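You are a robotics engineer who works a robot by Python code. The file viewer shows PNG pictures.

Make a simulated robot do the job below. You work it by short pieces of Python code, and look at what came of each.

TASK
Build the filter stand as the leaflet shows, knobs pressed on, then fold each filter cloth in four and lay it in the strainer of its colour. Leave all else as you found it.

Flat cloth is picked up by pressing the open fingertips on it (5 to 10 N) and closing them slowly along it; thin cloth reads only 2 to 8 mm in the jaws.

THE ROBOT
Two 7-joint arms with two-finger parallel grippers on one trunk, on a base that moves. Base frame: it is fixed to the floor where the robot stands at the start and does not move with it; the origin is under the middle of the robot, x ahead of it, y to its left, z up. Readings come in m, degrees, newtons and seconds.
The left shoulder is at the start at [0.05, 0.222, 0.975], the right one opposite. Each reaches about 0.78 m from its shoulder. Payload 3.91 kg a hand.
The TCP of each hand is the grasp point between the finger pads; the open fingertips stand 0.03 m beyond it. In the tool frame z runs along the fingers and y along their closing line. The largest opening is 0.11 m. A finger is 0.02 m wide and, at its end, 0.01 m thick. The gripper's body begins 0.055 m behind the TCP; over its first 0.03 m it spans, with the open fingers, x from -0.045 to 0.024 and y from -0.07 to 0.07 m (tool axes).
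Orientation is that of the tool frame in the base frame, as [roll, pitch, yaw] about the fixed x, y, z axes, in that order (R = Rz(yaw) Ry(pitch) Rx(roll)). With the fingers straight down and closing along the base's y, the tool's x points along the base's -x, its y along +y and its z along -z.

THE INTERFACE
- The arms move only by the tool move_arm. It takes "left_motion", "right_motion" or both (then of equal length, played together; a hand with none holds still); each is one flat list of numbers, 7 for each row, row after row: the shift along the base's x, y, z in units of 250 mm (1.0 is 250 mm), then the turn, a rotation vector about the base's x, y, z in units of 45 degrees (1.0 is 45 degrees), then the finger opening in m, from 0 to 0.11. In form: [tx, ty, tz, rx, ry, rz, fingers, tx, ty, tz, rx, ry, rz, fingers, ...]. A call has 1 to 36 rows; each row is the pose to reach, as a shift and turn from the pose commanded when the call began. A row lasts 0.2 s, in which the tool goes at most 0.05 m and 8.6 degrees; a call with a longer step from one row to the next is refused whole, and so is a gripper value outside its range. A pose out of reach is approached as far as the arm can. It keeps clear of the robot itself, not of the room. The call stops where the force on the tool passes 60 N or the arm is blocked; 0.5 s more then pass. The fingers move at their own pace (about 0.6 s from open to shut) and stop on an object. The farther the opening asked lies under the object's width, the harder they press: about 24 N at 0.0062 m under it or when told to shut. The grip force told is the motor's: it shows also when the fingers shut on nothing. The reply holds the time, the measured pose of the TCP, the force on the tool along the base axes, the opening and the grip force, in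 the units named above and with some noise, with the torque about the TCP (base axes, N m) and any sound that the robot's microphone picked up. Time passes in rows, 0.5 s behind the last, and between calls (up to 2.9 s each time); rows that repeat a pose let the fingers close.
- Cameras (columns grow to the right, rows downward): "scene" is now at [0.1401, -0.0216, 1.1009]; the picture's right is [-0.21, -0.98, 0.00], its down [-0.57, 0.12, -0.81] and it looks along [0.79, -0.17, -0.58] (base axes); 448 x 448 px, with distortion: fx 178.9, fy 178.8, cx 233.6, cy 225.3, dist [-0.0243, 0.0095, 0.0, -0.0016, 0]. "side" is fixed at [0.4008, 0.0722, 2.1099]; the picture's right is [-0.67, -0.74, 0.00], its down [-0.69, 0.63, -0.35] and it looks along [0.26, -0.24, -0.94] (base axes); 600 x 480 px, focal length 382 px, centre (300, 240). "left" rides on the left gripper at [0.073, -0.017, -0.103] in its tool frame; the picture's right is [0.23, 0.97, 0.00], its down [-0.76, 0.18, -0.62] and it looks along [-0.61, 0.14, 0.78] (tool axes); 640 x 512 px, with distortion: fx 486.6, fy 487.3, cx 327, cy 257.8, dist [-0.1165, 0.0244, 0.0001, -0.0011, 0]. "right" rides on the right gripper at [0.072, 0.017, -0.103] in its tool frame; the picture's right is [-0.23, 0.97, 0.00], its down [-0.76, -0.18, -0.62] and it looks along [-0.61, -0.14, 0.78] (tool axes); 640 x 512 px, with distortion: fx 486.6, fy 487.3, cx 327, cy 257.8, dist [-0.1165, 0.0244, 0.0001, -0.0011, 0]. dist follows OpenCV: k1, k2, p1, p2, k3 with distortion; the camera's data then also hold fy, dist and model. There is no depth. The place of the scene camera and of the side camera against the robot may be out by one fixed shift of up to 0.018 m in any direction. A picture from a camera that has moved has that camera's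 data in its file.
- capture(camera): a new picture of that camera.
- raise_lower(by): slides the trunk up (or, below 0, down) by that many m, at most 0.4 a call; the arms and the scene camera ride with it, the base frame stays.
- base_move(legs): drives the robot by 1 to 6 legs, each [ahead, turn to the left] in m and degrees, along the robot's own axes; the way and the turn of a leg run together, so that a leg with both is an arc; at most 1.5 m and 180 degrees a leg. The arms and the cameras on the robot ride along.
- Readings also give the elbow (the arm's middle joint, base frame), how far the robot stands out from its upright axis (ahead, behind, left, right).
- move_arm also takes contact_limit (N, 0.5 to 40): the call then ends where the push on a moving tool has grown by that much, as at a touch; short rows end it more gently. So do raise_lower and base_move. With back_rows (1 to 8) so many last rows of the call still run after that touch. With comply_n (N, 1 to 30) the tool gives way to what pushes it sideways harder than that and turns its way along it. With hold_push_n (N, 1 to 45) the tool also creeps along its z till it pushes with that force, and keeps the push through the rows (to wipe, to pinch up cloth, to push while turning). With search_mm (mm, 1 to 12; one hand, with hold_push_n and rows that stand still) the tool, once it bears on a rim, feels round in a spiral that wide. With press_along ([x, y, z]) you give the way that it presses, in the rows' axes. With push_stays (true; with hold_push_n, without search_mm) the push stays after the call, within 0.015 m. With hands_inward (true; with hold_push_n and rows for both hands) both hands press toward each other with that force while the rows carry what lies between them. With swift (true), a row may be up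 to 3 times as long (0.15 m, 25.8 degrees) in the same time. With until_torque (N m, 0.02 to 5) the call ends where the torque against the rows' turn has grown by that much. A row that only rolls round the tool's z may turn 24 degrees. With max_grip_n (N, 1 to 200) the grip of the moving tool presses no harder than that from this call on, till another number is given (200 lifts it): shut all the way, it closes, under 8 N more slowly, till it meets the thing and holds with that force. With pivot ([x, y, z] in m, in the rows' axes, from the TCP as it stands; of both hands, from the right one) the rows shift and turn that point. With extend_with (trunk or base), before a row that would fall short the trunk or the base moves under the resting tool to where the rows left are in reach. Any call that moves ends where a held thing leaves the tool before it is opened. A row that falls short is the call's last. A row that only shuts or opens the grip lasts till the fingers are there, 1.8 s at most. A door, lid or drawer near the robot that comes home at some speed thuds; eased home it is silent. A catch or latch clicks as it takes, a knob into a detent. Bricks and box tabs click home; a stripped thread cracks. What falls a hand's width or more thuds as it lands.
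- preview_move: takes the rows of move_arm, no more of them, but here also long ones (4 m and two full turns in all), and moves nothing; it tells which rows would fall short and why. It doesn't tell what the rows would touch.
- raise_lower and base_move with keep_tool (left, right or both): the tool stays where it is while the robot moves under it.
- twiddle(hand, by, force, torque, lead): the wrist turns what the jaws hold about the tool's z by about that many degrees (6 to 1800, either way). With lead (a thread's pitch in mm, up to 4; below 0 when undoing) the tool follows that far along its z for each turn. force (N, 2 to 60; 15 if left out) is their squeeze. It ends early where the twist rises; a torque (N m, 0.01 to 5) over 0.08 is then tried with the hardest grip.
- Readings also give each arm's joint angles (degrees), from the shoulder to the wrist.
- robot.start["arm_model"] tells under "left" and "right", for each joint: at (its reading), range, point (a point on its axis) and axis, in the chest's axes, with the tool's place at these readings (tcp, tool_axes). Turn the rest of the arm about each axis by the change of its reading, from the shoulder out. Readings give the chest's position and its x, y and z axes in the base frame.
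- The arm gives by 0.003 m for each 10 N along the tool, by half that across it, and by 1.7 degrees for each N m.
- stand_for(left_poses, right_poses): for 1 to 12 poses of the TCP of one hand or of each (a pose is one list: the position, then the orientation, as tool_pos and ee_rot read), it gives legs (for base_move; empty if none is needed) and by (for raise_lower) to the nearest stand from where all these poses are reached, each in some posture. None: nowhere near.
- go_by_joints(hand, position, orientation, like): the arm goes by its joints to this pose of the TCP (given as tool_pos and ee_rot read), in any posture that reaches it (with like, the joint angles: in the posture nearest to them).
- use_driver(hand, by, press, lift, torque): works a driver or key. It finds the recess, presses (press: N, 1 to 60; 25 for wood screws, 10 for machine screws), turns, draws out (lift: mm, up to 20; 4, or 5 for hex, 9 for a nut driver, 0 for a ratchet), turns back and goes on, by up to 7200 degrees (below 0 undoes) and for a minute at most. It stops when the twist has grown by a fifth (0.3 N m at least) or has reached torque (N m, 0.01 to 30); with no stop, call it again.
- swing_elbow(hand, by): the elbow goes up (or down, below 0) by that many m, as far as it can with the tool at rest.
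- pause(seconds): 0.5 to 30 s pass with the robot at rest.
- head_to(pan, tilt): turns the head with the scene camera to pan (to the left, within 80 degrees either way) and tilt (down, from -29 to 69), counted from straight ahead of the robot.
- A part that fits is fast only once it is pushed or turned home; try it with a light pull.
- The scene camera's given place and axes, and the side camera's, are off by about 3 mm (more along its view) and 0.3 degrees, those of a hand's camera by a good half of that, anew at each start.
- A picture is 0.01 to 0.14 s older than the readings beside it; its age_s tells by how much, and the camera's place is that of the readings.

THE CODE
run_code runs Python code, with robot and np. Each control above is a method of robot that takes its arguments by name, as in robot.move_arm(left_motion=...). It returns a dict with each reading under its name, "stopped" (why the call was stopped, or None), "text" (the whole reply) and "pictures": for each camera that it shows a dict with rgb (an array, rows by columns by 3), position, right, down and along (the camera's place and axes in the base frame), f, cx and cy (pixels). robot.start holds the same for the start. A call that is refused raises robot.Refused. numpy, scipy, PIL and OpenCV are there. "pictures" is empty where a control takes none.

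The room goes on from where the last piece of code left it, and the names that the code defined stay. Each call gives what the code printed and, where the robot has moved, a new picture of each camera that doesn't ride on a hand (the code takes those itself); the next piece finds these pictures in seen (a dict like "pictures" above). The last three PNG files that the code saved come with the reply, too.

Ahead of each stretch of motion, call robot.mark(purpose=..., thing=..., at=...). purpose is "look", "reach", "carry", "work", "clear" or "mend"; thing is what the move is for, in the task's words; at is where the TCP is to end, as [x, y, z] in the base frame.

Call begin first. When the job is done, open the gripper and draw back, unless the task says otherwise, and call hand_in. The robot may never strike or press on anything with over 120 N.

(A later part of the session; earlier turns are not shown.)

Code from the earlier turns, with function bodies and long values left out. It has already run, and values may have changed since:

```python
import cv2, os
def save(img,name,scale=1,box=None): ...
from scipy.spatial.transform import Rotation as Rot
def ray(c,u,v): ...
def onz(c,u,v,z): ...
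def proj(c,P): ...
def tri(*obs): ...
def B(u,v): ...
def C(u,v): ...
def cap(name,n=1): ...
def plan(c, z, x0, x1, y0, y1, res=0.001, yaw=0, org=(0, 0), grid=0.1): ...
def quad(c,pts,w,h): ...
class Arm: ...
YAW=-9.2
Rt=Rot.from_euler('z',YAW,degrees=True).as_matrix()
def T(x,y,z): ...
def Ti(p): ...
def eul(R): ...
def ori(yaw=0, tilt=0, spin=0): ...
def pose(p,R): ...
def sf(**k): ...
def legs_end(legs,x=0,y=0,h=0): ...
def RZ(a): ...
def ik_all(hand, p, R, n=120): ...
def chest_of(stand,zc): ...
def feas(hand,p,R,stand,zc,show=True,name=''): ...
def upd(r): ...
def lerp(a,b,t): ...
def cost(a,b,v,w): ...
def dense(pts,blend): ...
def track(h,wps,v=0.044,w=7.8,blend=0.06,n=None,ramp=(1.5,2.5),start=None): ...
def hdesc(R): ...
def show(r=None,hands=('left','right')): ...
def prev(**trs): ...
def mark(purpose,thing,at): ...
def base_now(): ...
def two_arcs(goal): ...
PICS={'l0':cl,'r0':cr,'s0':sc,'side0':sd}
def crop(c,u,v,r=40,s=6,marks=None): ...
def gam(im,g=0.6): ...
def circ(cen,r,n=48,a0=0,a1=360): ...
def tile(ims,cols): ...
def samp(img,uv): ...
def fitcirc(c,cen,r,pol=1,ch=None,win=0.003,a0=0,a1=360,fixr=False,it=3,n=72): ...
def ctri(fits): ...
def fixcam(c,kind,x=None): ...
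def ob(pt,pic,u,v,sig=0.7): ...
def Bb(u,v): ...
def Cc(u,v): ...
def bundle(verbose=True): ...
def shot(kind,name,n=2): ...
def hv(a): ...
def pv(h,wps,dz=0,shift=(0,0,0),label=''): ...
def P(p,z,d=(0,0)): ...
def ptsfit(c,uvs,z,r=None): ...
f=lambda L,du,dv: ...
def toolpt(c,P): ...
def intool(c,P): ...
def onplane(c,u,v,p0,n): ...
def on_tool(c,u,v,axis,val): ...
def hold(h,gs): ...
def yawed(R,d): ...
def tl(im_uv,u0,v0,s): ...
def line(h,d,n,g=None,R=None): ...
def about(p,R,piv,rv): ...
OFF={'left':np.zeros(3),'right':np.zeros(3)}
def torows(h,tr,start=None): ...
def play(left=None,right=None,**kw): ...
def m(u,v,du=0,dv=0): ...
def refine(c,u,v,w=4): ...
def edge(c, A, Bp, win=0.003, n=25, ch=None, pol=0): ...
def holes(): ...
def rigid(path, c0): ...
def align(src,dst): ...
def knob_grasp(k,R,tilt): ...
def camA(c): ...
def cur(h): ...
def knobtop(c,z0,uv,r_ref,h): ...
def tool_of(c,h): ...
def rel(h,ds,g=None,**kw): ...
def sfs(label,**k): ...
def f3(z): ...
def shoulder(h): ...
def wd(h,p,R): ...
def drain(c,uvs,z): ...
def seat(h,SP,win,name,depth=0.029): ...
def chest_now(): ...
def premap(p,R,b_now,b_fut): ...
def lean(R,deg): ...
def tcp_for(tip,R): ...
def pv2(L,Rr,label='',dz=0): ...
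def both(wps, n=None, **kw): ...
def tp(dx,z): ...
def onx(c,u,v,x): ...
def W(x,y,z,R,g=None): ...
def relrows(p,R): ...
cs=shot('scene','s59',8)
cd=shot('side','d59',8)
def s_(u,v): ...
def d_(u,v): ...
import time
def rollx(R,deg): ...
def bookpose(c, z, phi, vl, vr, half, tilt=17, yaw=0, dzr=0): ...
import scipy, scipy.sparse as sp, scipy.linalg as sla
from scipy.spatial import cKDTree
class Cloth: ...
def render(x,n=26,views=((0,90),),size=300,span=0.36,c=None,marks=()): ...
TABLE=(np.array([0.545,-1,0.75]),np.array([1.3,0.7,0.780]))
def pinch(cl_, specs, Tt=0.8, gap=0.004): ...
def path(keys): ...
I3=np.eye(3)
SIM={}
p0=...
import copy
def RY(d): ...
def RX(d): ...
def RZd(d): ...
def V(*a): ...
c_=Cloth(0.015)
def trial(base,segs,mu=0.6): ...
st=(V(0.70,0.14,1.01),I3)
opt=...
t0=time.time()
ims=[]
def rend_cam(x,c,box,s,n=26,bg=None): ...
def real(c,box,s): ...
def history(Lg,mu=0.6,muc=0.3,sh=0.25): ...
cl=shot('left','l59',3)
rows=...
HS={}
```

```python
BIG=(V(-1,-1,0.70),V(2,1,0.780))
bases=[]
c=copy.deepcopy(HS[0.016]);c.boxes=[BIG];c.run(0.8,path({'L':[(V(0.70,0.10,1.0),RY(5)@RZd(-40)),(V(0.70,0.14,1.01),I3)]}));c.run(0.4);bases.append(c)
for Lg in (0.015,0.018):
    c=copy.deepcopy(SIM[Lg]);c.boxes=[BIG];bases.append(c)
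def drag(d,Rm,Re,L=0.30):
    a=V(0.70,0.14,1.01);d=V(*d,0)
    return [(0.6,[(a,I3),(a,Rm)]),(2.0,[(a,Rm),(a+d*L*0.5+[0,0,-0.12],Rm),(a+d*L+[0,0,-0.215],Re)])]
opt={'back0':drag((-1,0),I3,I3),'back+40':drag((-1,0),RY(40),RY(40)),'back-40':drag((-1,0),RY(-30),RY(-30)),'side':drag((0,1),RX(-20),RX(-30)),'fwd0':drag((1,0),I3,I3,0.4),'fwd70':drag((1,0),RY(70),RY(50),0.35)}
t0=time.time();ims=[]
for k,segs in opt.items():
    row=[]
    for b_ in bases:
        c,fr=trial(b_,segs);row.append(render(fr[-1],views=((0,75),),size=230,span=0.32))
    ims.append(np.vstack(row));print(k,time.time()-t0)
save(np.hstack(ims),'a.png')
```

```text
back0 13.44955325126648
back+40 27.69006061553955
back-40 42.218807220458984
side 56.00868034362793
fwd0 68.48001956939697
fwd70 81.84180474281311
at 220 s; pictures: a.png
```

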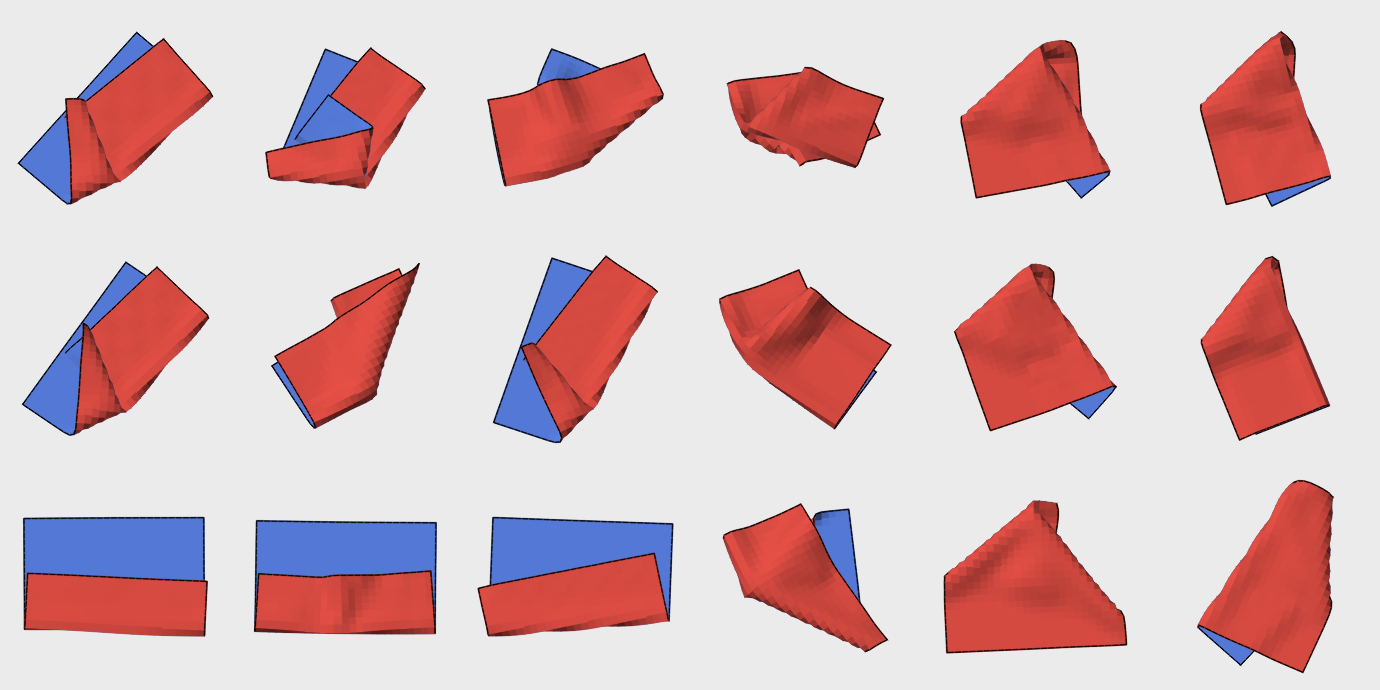

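```python
o9=ori(90,0,180)
a=track('left',[W(0.695,0.27,1.035,ori(25,0,180),0),W(0.69,0.44,1.015,o9,0)],v=0.03,w=6,blend=0.08,ramp=(3,5))
b=track('left',[W(0.69,0.28,0.89,o9,0),W(0.69,0.125,0.795,o9,0)],v=0.024,blend=0.05,start=a[-1])
print(len(a),len(b)); prev(left=a+b)
```

```text
26 19
PREVIEW {'left': 45} every row is in reach
at 220 s; pictures: scene, side
```

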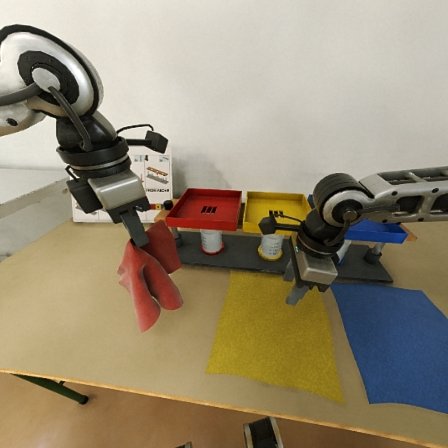

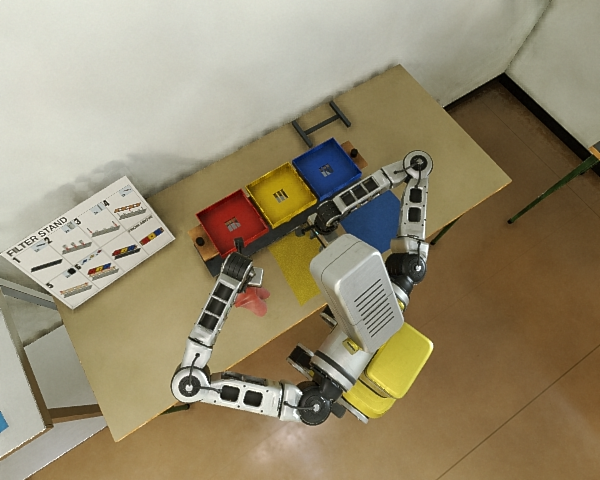

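```python
mark('mend','red filter cloth',b[-1][0])
play(left=a,quiet=True)
c1=shot('scene','s60',2); c2=shot('side','d60',2)
b=track('left',[W(0.69,0.28,0.89,o9,0),W(0.69,0.125,0.797,o9,0)],v=0.024,blend=0.05)
play(left=b)
cl=shot('left','l61',2); cs=shot('scene','s61',4); cd=shot('side','d61',4)
save(np.hstack([real(c1,(0,170,150,320),3.5),real(c2,(130,280,235,385),5)]),'a.png')
save(np.hstack([cl['rgb'],cv2.resize(cs['rgb'][220:420,0:250],(640,512),interpolation=cv2.INTER_CUBIC)]),'c.png')
save(np.hstack([plan(c,0.784,0.52,0.86,0.0,0.42,0.0007,yaw=YAW,grid=0.05) for c in (cs,cd)]),'b.png')
```

```text
> left joints allow a turn about the tool's z of: [310.0, -20.0]
t=229.7 left T [0.6903 0.1247 0.8271] z[-0.002 -0.002 -1.   ] y[ 1.    -0.003 -0.002] F [ 0.  -0.7 -0.6] M [0.06 0.02 0.09] w 0.0068 gf 19.1 
     q [95.2, 33.2, -107.4, 109.0, -90.4, 74.9, 146.0] el [0.521 0.345 1.093]
at 230 s; pictures: scene, side, a.png, c.png, b.png
```

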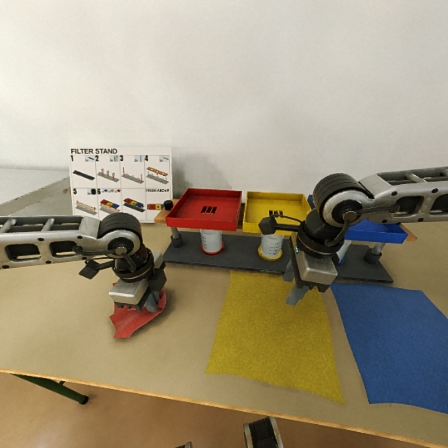

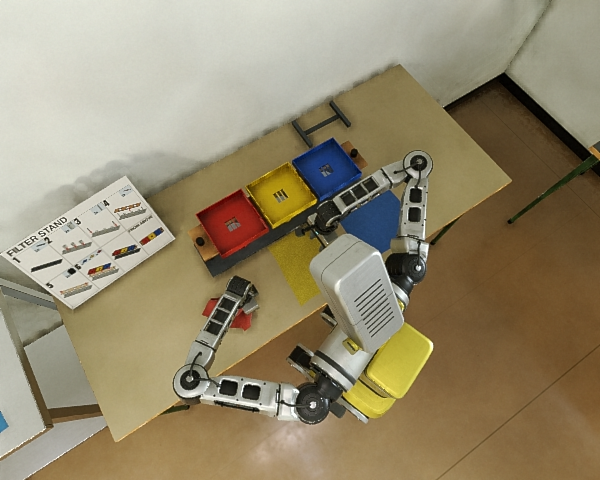

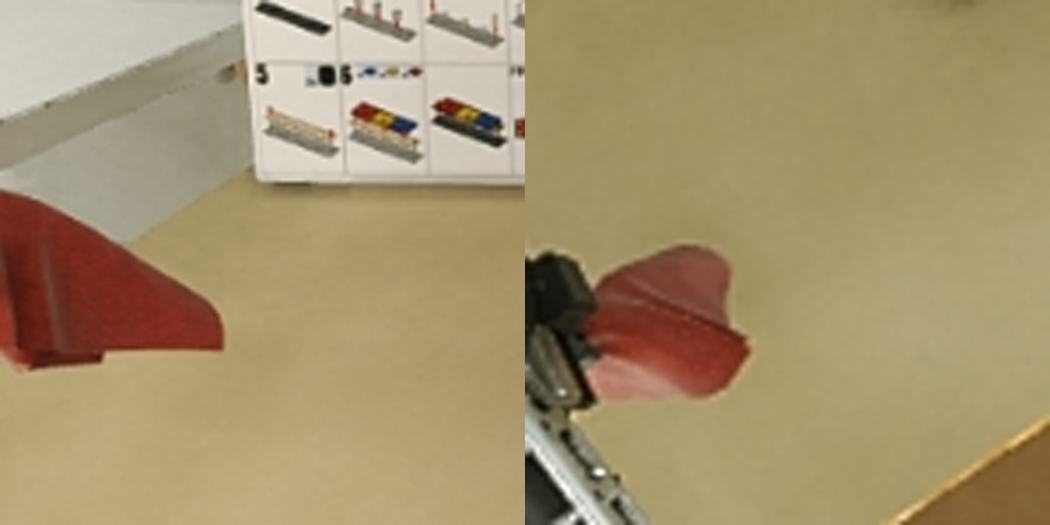

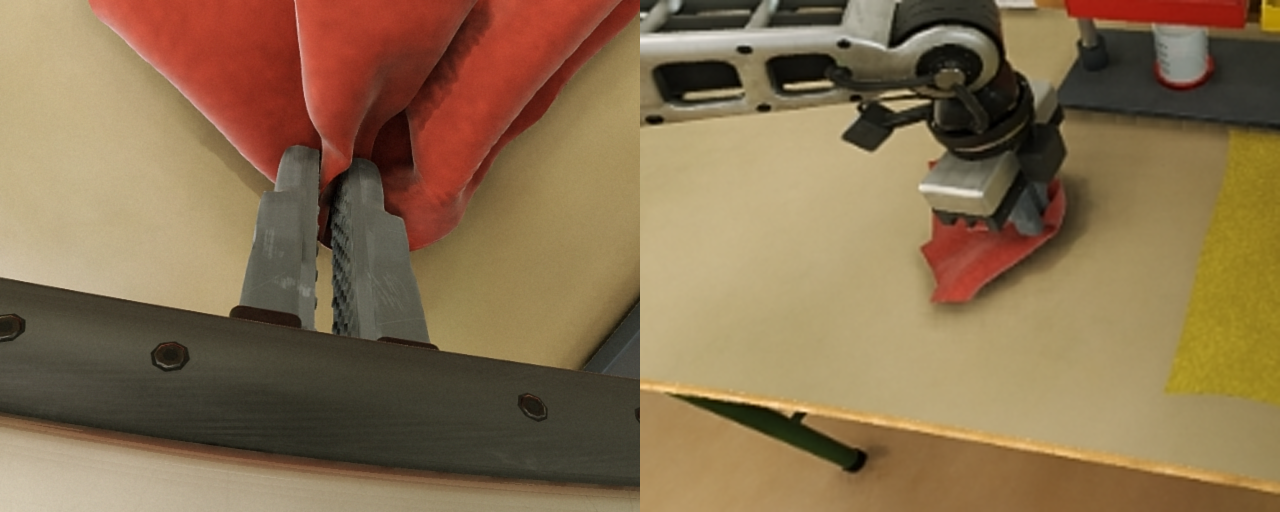

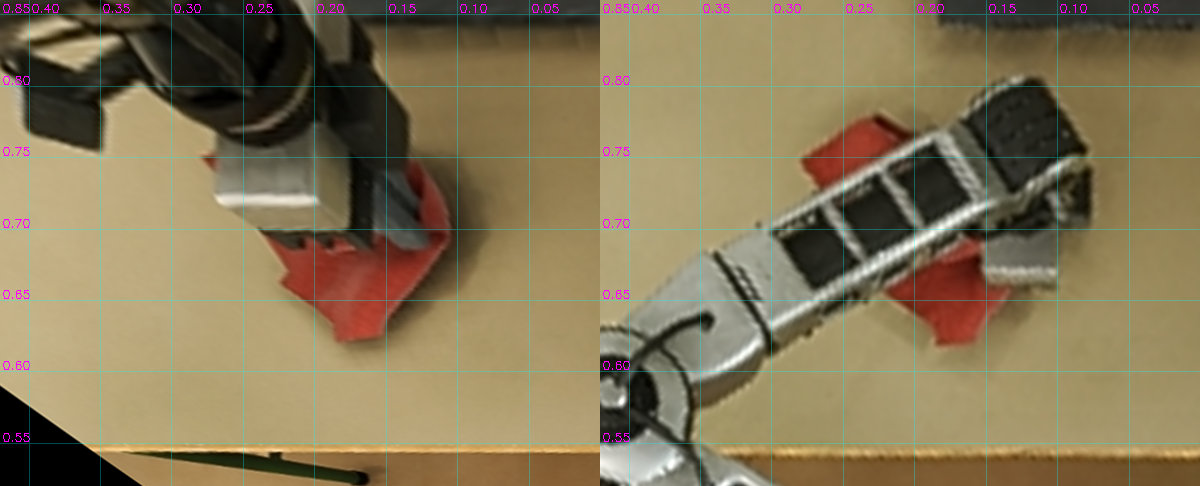

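```python
p,R=cur('left')
a=[(p,R,0.02),(p+[0,0,0.004],R,0.03)]
a+=track('left',[(p+[0,0,0.07],R,0.035),W(0.70,0.33,0.93,o9,0.04)],start=a[-1],blend=0.05)
mark('mend','red filter cloth',a[-1][0])
play(left=a)
cl=shot('left','l62',3); cs=shot('scene','s62',6); cd=shot('side','d62',6)
save(cl,'a.png',1.8)
save(np.hstack([real(cs,(80,265,200,355),6),real(cd,(195,285,267,339),10)]),'c.png')
save(np.hstack([plan(c,0.784,0.57,0.83,0.05,0.33,0.0006,yaw=YAW,grid=0.05) for c in (cl,cs,cd)]),'b.png')
```

```text
> left joints allow a turn about the tool's z of: [280.0, -60.0]
t=232.7 left T [0.6995 0.33   0.9605] z[ 0.002  0.003 -1.   ] y[1.    0.005 0.002] F [ 0.4 -3.3 -0.2] M [ 0.46  0.01 -0.05] w 0.04 gf 0.0 
     q [109.0, 54.1, -102.2, 91.6, -79.1, 92.9, 107.9] el [0.42  0.397 1.132]
at 233 s; pictures: scene, side, a.png, c.png, b.png
```

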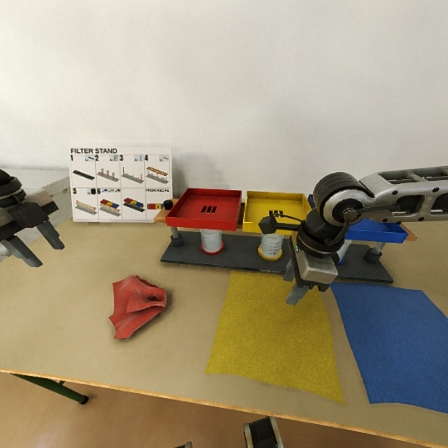

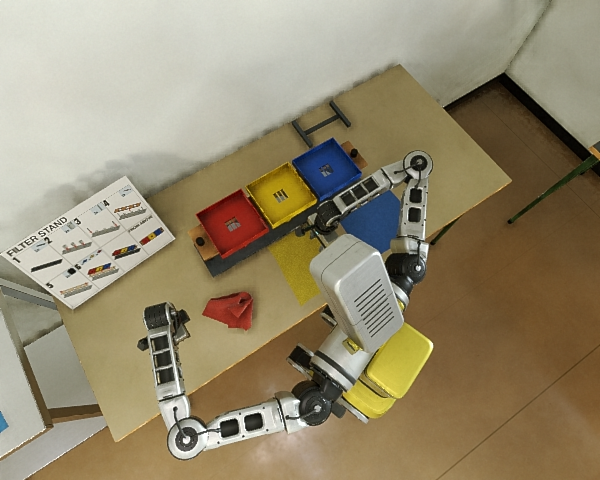

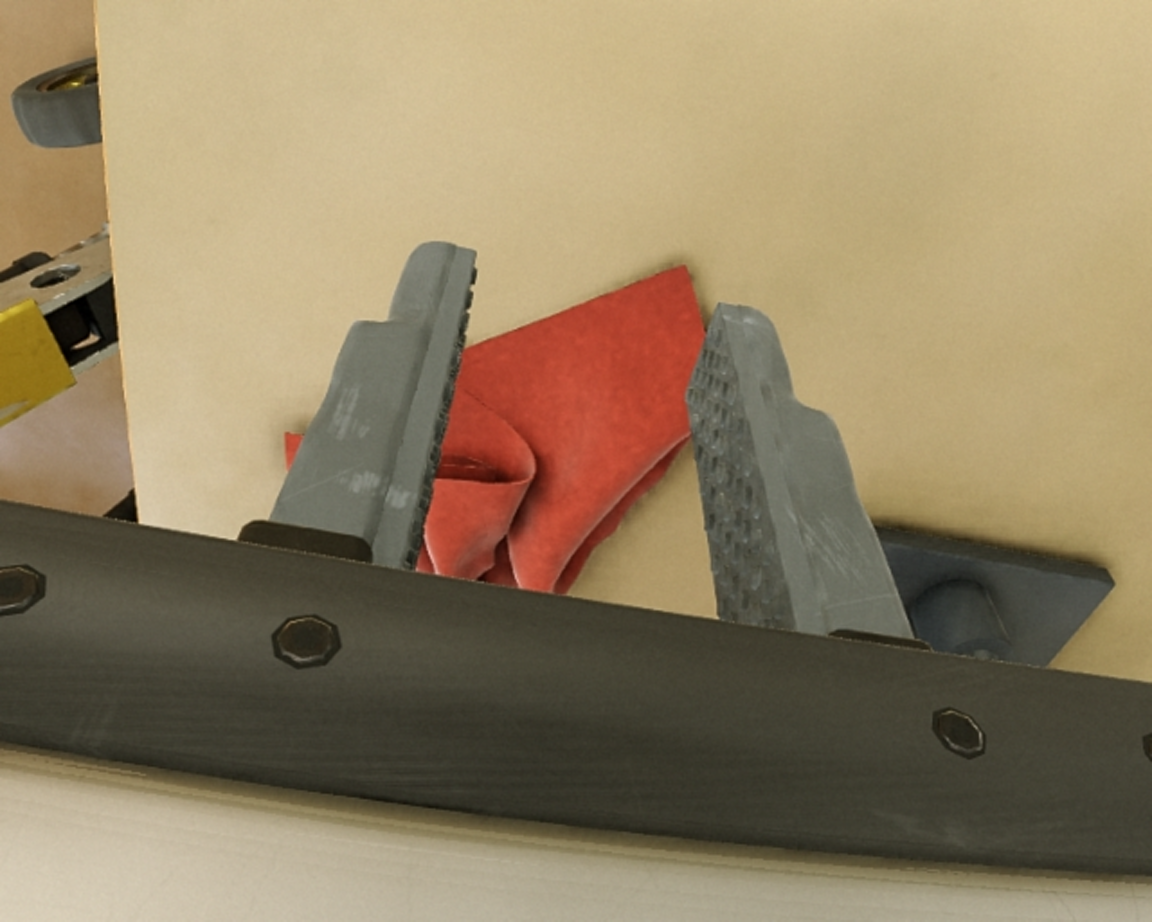

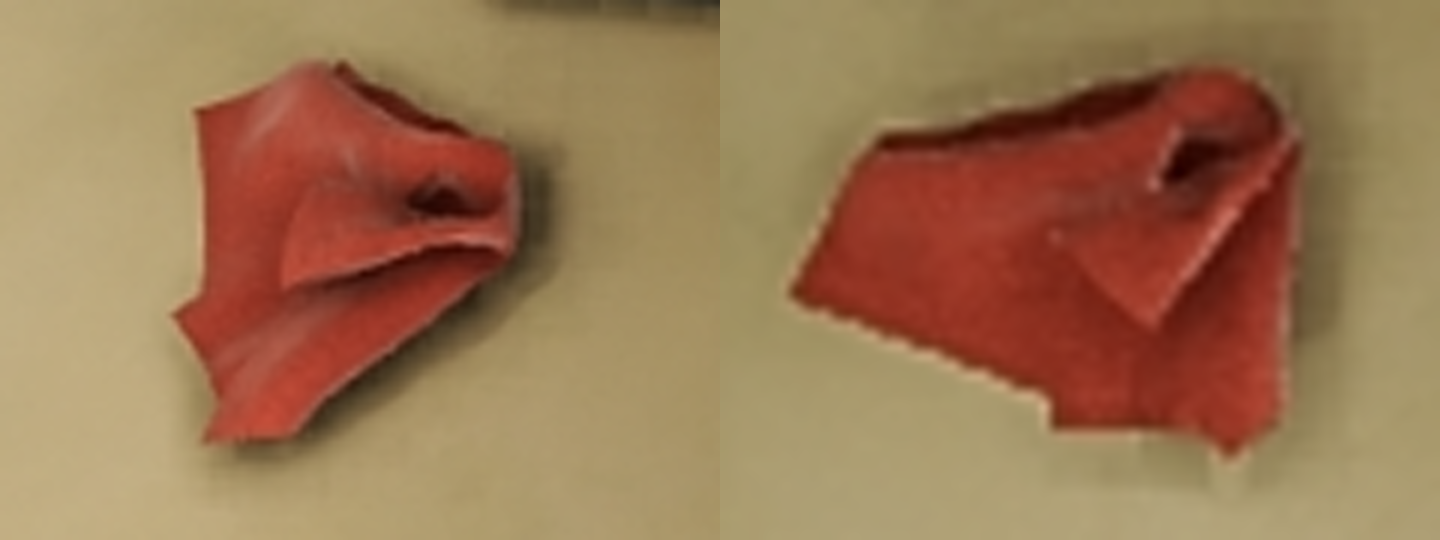

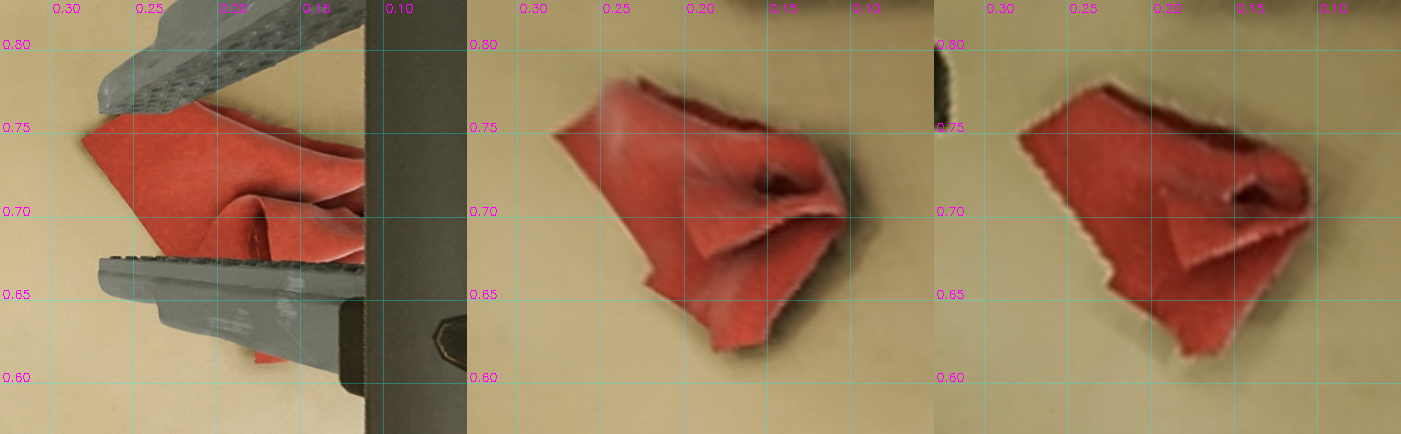

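```python
a=track('left',[W(0.715,0.255,0.90,ori(75,0,180),0.11)])
mark('mend','red filter cloth',a[-1][0])
play(left=a)
cl=shot('left','l63',3)
save(gam(cl['rgb'],0.85),'a.png',2.2,box=(40,0,600,380))
save(plan(cl,0.786,0.59,0.81,0.07,0.31,0.0003,yaw=YAW,grid=0.05),'b.png')
```

```text
> left joints allow a turn about the tool's z of: [270.0, -70.0]
t=233.9 left T [0.715  0.2548 0.9298] z[ 0.002  0.001 -1.   ] y[ 0.965 -0.261  0.002] F [-0.3 -0.2 -0.6] M [ 0.06  0.04 -0.02] w 0.1098 gf 0.0 
     q [104.6, 46.9, -101.1, 97.4, -80.4, 88.3, 105.3] el [0.457 0.383 1.125]
at 234 s; pictures: scene, side, a.png, b.png
```

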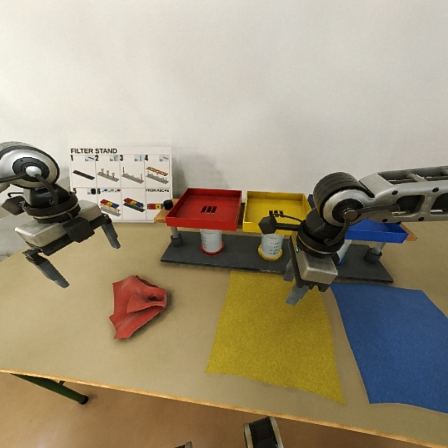

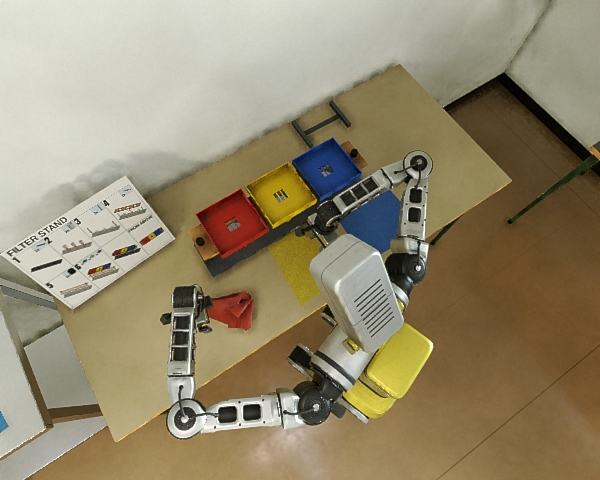

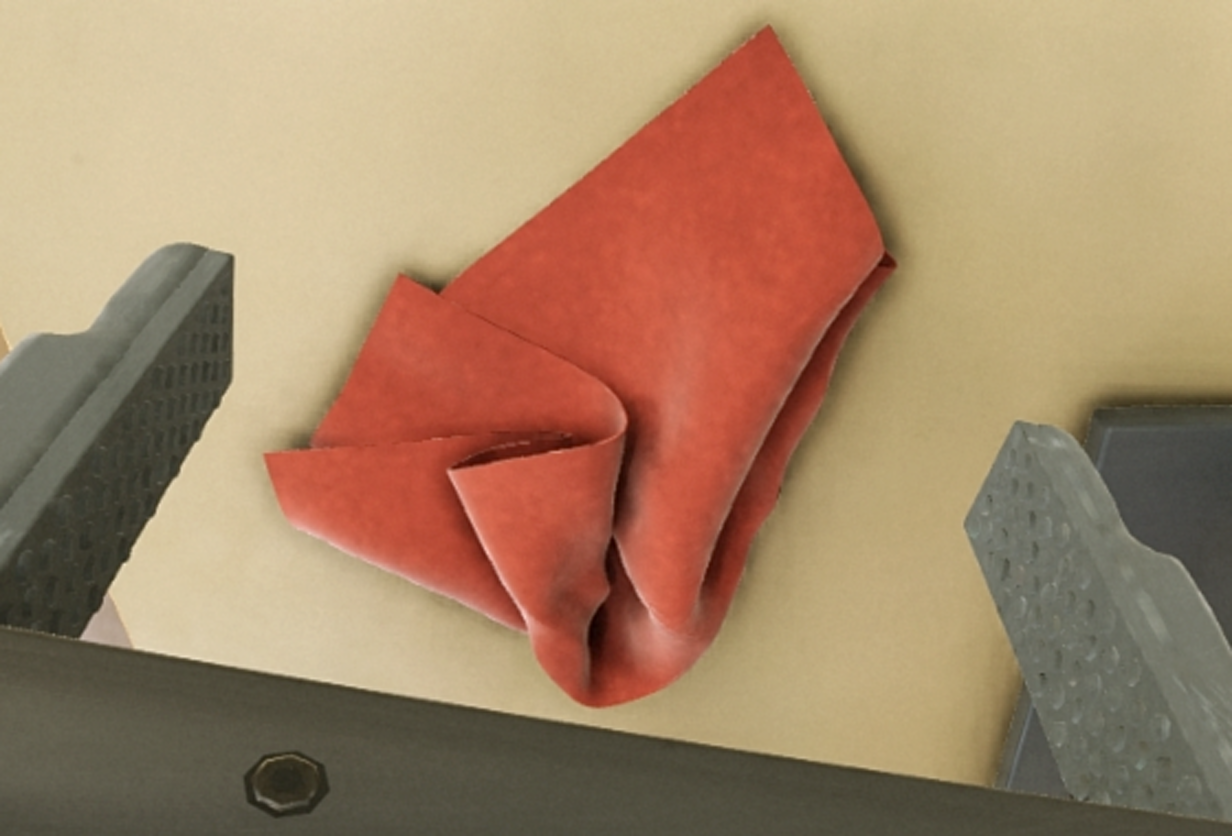

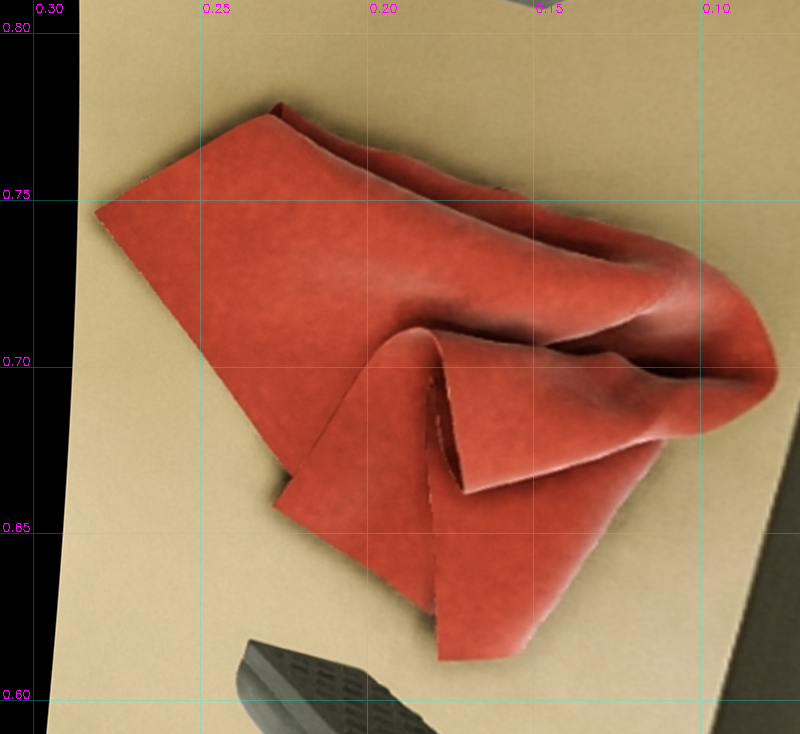

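```python
l62=PICS['l62'];l63=PICS['l63'];s62=PICS['s62'];d62=PICS['d62']
def px(u,v,s,o=(0,0)): return (o[0]+(u+0.5)/s-0.5,o[1]+(v+0.5)/s-0.5)
A_=tri((l63,*px(770,25,2.2,(40,0))),(l62,*px(686,265,1.8)),(s62,*px(195,110,6,(80,265))));print('A',Ti(A_[0]).round(4),A_[1].round(4))
B_=tri((l63,*px(401,273,2.2,(40,0))),(s62,*px(172,316,6,(80,265))));print('B',Ti(B_[0]).round(4),B_[1].round(4))
C_=tri((l63,*px(264,453,2.2,(40,0))),(l62,*px(285,432,1.8)),(s62,*px(202,442,6,(80,265))));print('C',Ti(C_[0]).round(4),C_[1].round(4))
E_=tri((l63,*px(448,470,2.2,(40,0))),(s62,*px(284,290,6,(80,265))));print('E',Ti(E_[0]).round(4),E_[1].round(4))
F_=tri((l63,*px(885,250,2.2,(40,0))),(s62,*px(322,62,6,(80,265))));print('F',Ti(F_[0]).round(4),F_[1].round(4))
print(Ti(onz(l63,*px(770,25,2.2,(40,0)),0.781)),Ti(onz(l63,*px(445,290,2.2,(40,0)),0.783)))
```

```text
A [0.7482 0.2804 0.7816] [0.001  0.0008 0.0019]
B [0.6589 0.2258 0.7817] [0.0014 0.0014]
C [0.6149 0.18   0.7888] [0.0013 0.0015 0.0028]
E [0.6665 0.1775 0.7978] [0.0017 0.0017]
F [0.7764 0.2307 0.7897] [0.0011 0.0011]
[0.7473 0.2807 0.781 ] [0.6683 0.222  0.783 ]
at 234 s; pictures: none, as the robot has not moved
```

```python
oA=ori(37,0,180);tipA=T(0.747,0.2515,0.779)
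a=track('left',[(tcp_for(tipA+[0,0,0.04],oA),oA,0.034),(tcp_for(tipA+[0,0,0.004],oA),oA,0.034)],blend=0.02)
up=track('left',[W(0.735,0.23,0.95,oA,0),W(0.70,0.17,1.13,ori(10,20,180),0)],v=0.03,start=a[-1],ramp=(2,4))
prev(left=a+up)
mark('mend','red filter cloth',a[-1][0])
play(left=a,quiet=True)
gs=[0.034]*5+[0.027,0.020,0.013,0,0]
r=play(left=hold('left',gs),hold_push_n=7,press_along=[0,0,-1],max_grip_n=10)
cl=shot('left','l64',2); cs=shot('scene','s64',3)
save(np.hstack([cl['rgb'],cv2.resize(cs['rgb'][220:420,0:250],(640,512),interpolation=cv2.INTER_CUBIC)]),'c.png')
```

```text
PREVIEW {'left': 24} every row is in reach
  > left joints allow a turn about the tool's z of: [230.0, -100.0]
t=239.9 left T [0.7485 0.2507 0.8121] z[ 0.007 -0.003 -1.   ] y[ 0.6   -0.8    0.007] F [ 0.1 -2.3  7.2] M [ 0.09 -0.09  0.06] w 0.0022 gf 10.0 
     q [90.9, 40.0, -104.9, 87.6, -88.7, 75.2, 65.2] el [0.493 0.366 1.073]
at 240 s; pictures: scene, side, c.png
```

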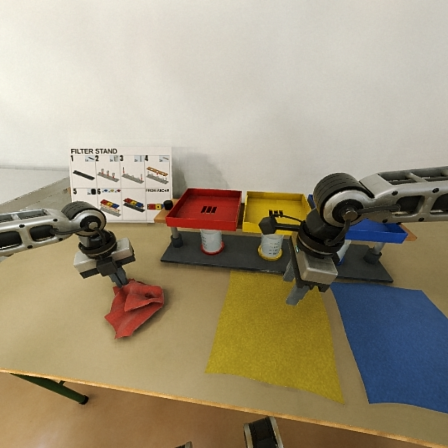

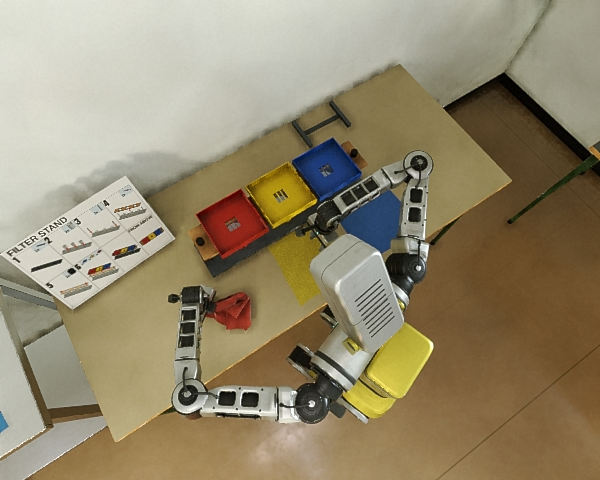

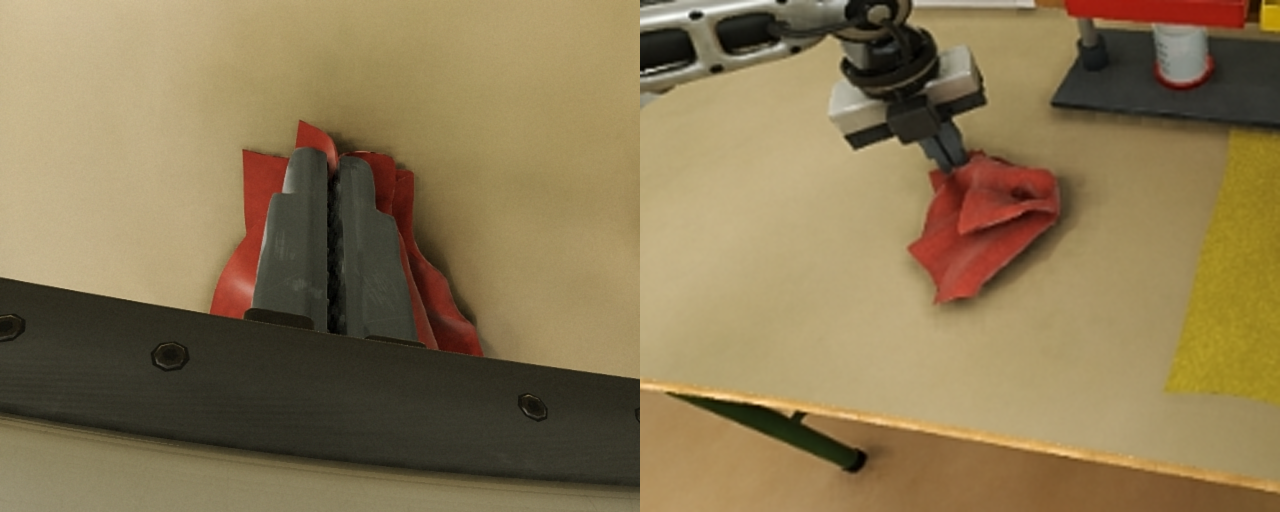

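```python
OFF['left']=np.array([0,0,-0.003])
up=track('left',[W(0.735,0.235,0.95,oA,0),W(0.70,0.18,1.13,ori(10,20,180),0)],v=0.028,ramp=(3,4))
mark('mend','red filter cloth',up[-1][0])
play(left=up)
cl=shot('left','l65',1); cs=shot('scene','s65',1); cd=shot('side','d65',1)
save(np.hstack([cl['rgb'],real(cs,(0,120,256,376),2)]),'c.png')
```

```text
> left joints allow a turn about the tool's z of: [230.0, -120.0]
t=243.8 left T [0.6887 0.1795 1.1577] z[ 0.331  0.067 -0.941] y[ 0.179 -0.984 -0.007] F [ 0.2 -2.1 -1.4] M [0.35 0.03 0.09] w 0.0022 gf 10.1 
     q [126.4, 41.3, -83.9, 100.9, -72.7, 102.0, 54.3] el [0.443 0.354 1.216]
at 244 s; pictures: scene, side, c.png
```

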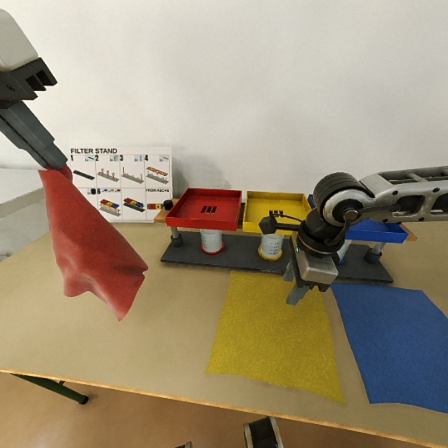

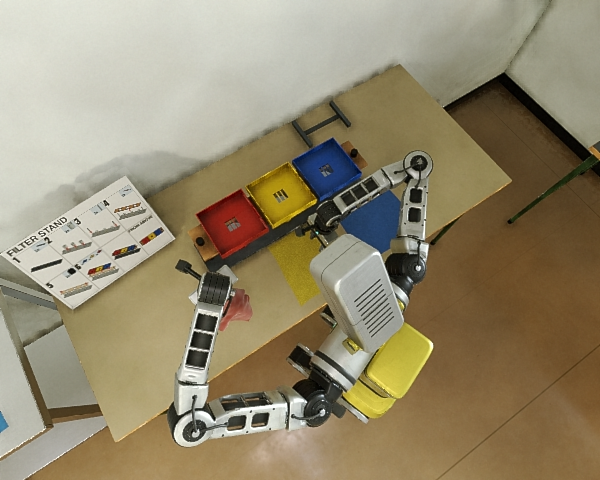

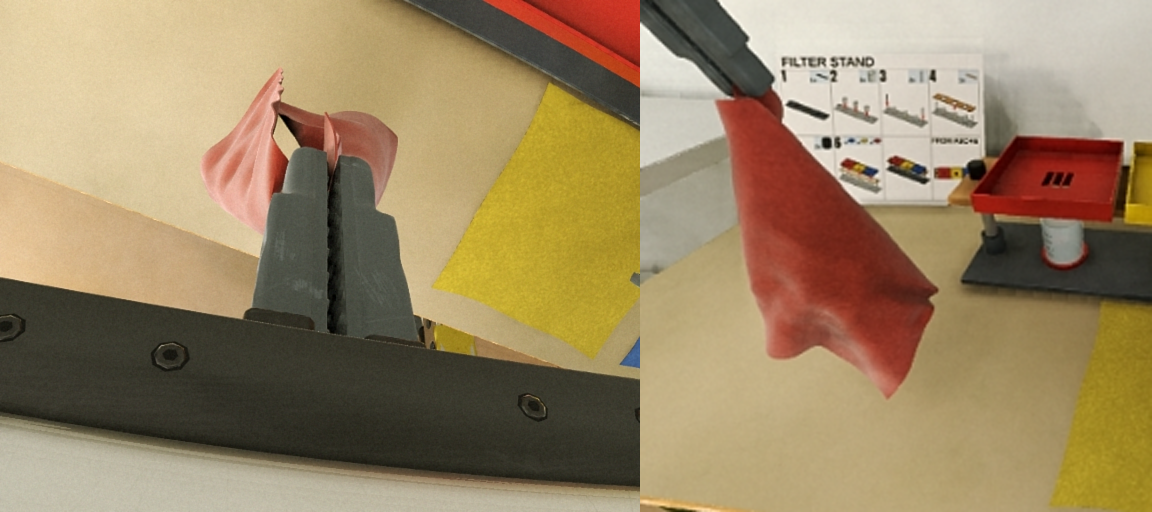

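```python
cl=shot('left','l66',3); cs=shot('scene','s66',6); cd=shot('side','d66',6)
save(gam(cl['rgb'],0.9),'a.png',4,box=(170,30,450,260))
save(np.hstack([real(cs,(20,150,180,330),4),real(cd,(200,265,272,337),10)]),'b.png')
show(None,('left',))
```

```text
t=243.8 left T [0.6887 0.1795 1.1577] z[ 0.331  0.067 -0.941] y[ 0.179 -0.984 -0.007] F [ 0.2 -2.1 -1.4] M [0.35 0.03 0.09] w 0.0022 gf 10.1 
     q [126.4, 41.3, -83.9, 100.9, -72.7, 102.0, 54.3] el [0.443 0.354 1.216]
at 247 s; pictures: a.png, b.png
```

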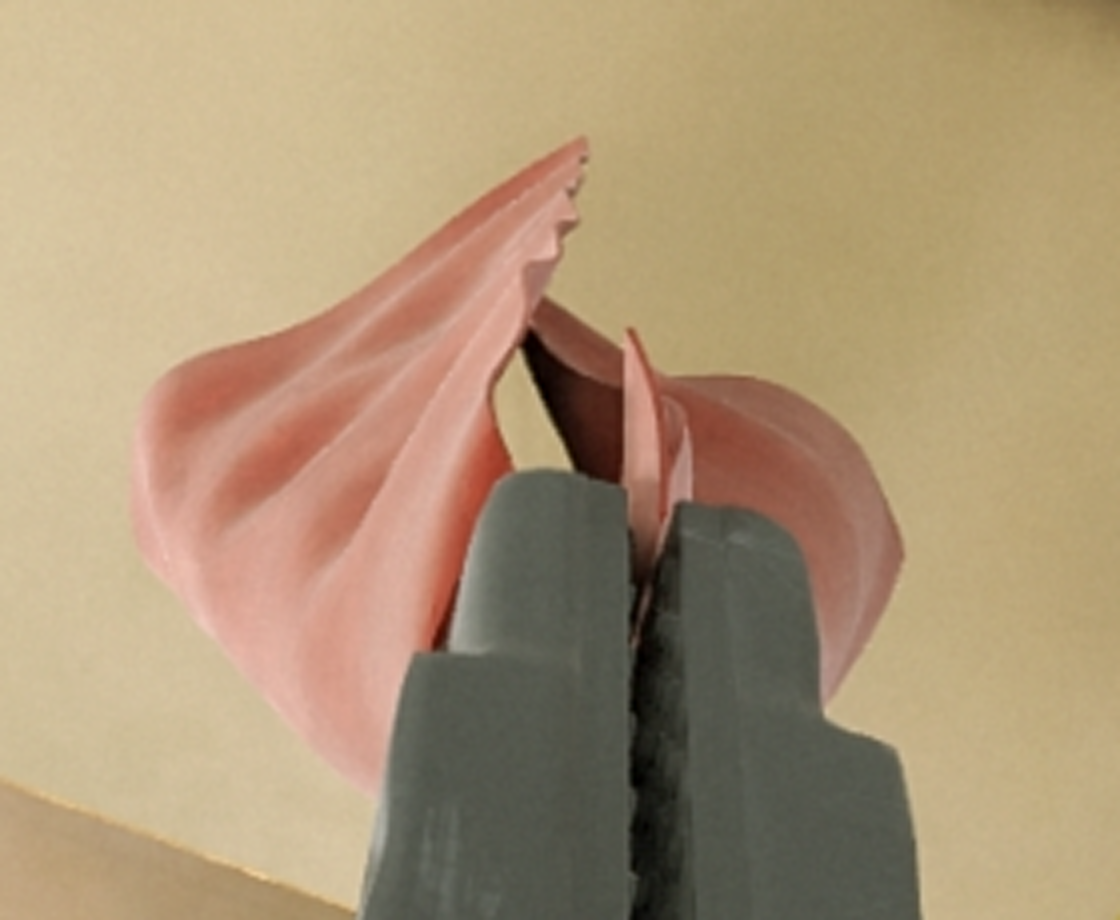

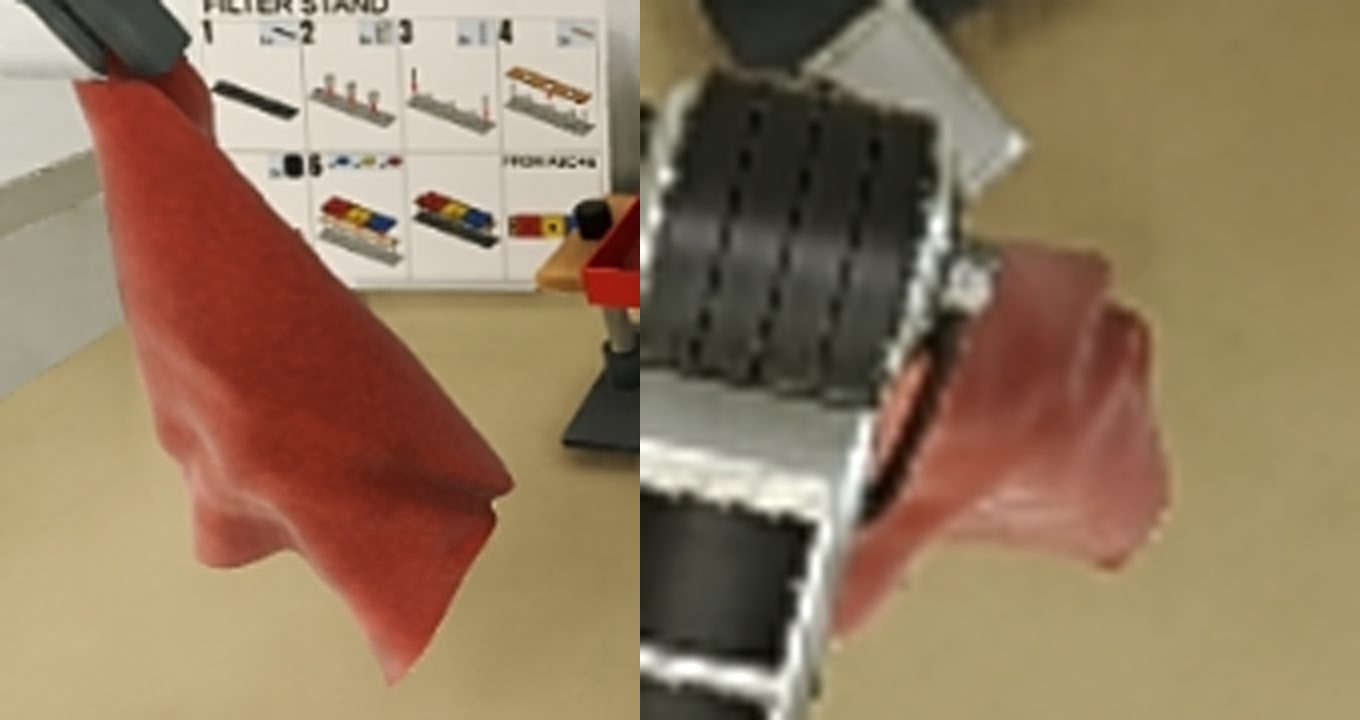

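```python
oH=ori(-50,20,180); oG=ori(90,75,180)
a=track('left',[W(0.69,0.16,1.14,oH,0)],v=0.02,w=4.5,ramp=(4,5))
b=track('right',[W(0.70,-0.03,0.90,oG,0.05)],n=len(a))
prev(left=a,right=b)
mark('mend','red filter cloth',b[-1][0])
play(left=a,right=b)
```

```text
PREVIEW {'left': 18, 'right': 18} every row is in reach
  > left joints allow a turn about the tool's z of: [170.0, -190.0]
  > right joints allow a turn about the tool's z of: [360.0, -140.0]
t=250.5 left T [0.6836 0.1673 1.1673] z[ 0.22  -0.262 -0.94 ] y[-0.769 -0.639 -0.002] F [ 0.5 -0.4 -0.2] M [0.15 0.16 0.05] w 0.0022 gf 9.6 
     q [116.8, 42.8, -72.7, 93.8, -61.7, 102.5, -6.6] el [0.454 0.365 1.185]
t=250.5 right T [ 0.7005 -0.0592  0.9075] z[ 0.005  0.964 -0.266] y[ 1.    -0.005 -0.002] F [ 2.8 -0.7  2.3] M [-0.66 -0.09  0.26] w 0.0509 gf 0.0 
     q [65.6, 70.1, -92.0, 134.0, -65.2, 5.5, -49.4] el [ 0.66  -0.522  1.025]
at 251 s; pictures: scene, side
```

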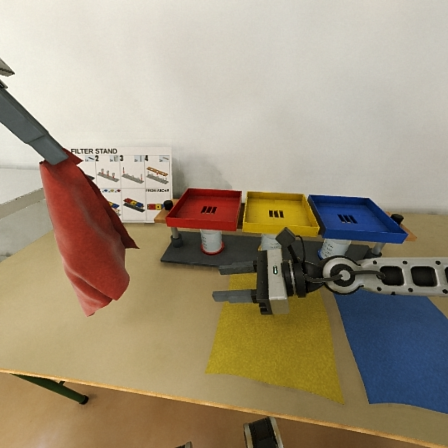

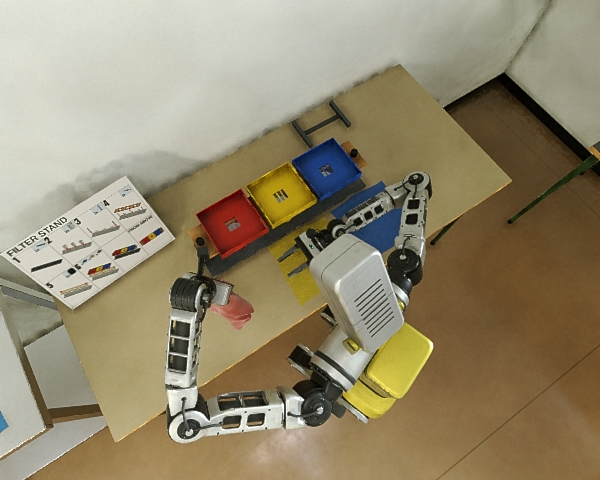

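```python
cl=shot('left','l67',2); cr=shot('right','r67',2); cs=shot('scene','s67',4); cd=shot('side','d67',4)
save(np.hstack([real(cl,(170,0,450,240),3)]),'a.png')
save(np.hstack([real(cs,(30,150,230,330),4),real(cd,(210,255,282,327),10)]),'b.png')
save(cr,'c.png',1.6)
```

```text
at 251 s; pictures: a.png, b.png, c.png
```

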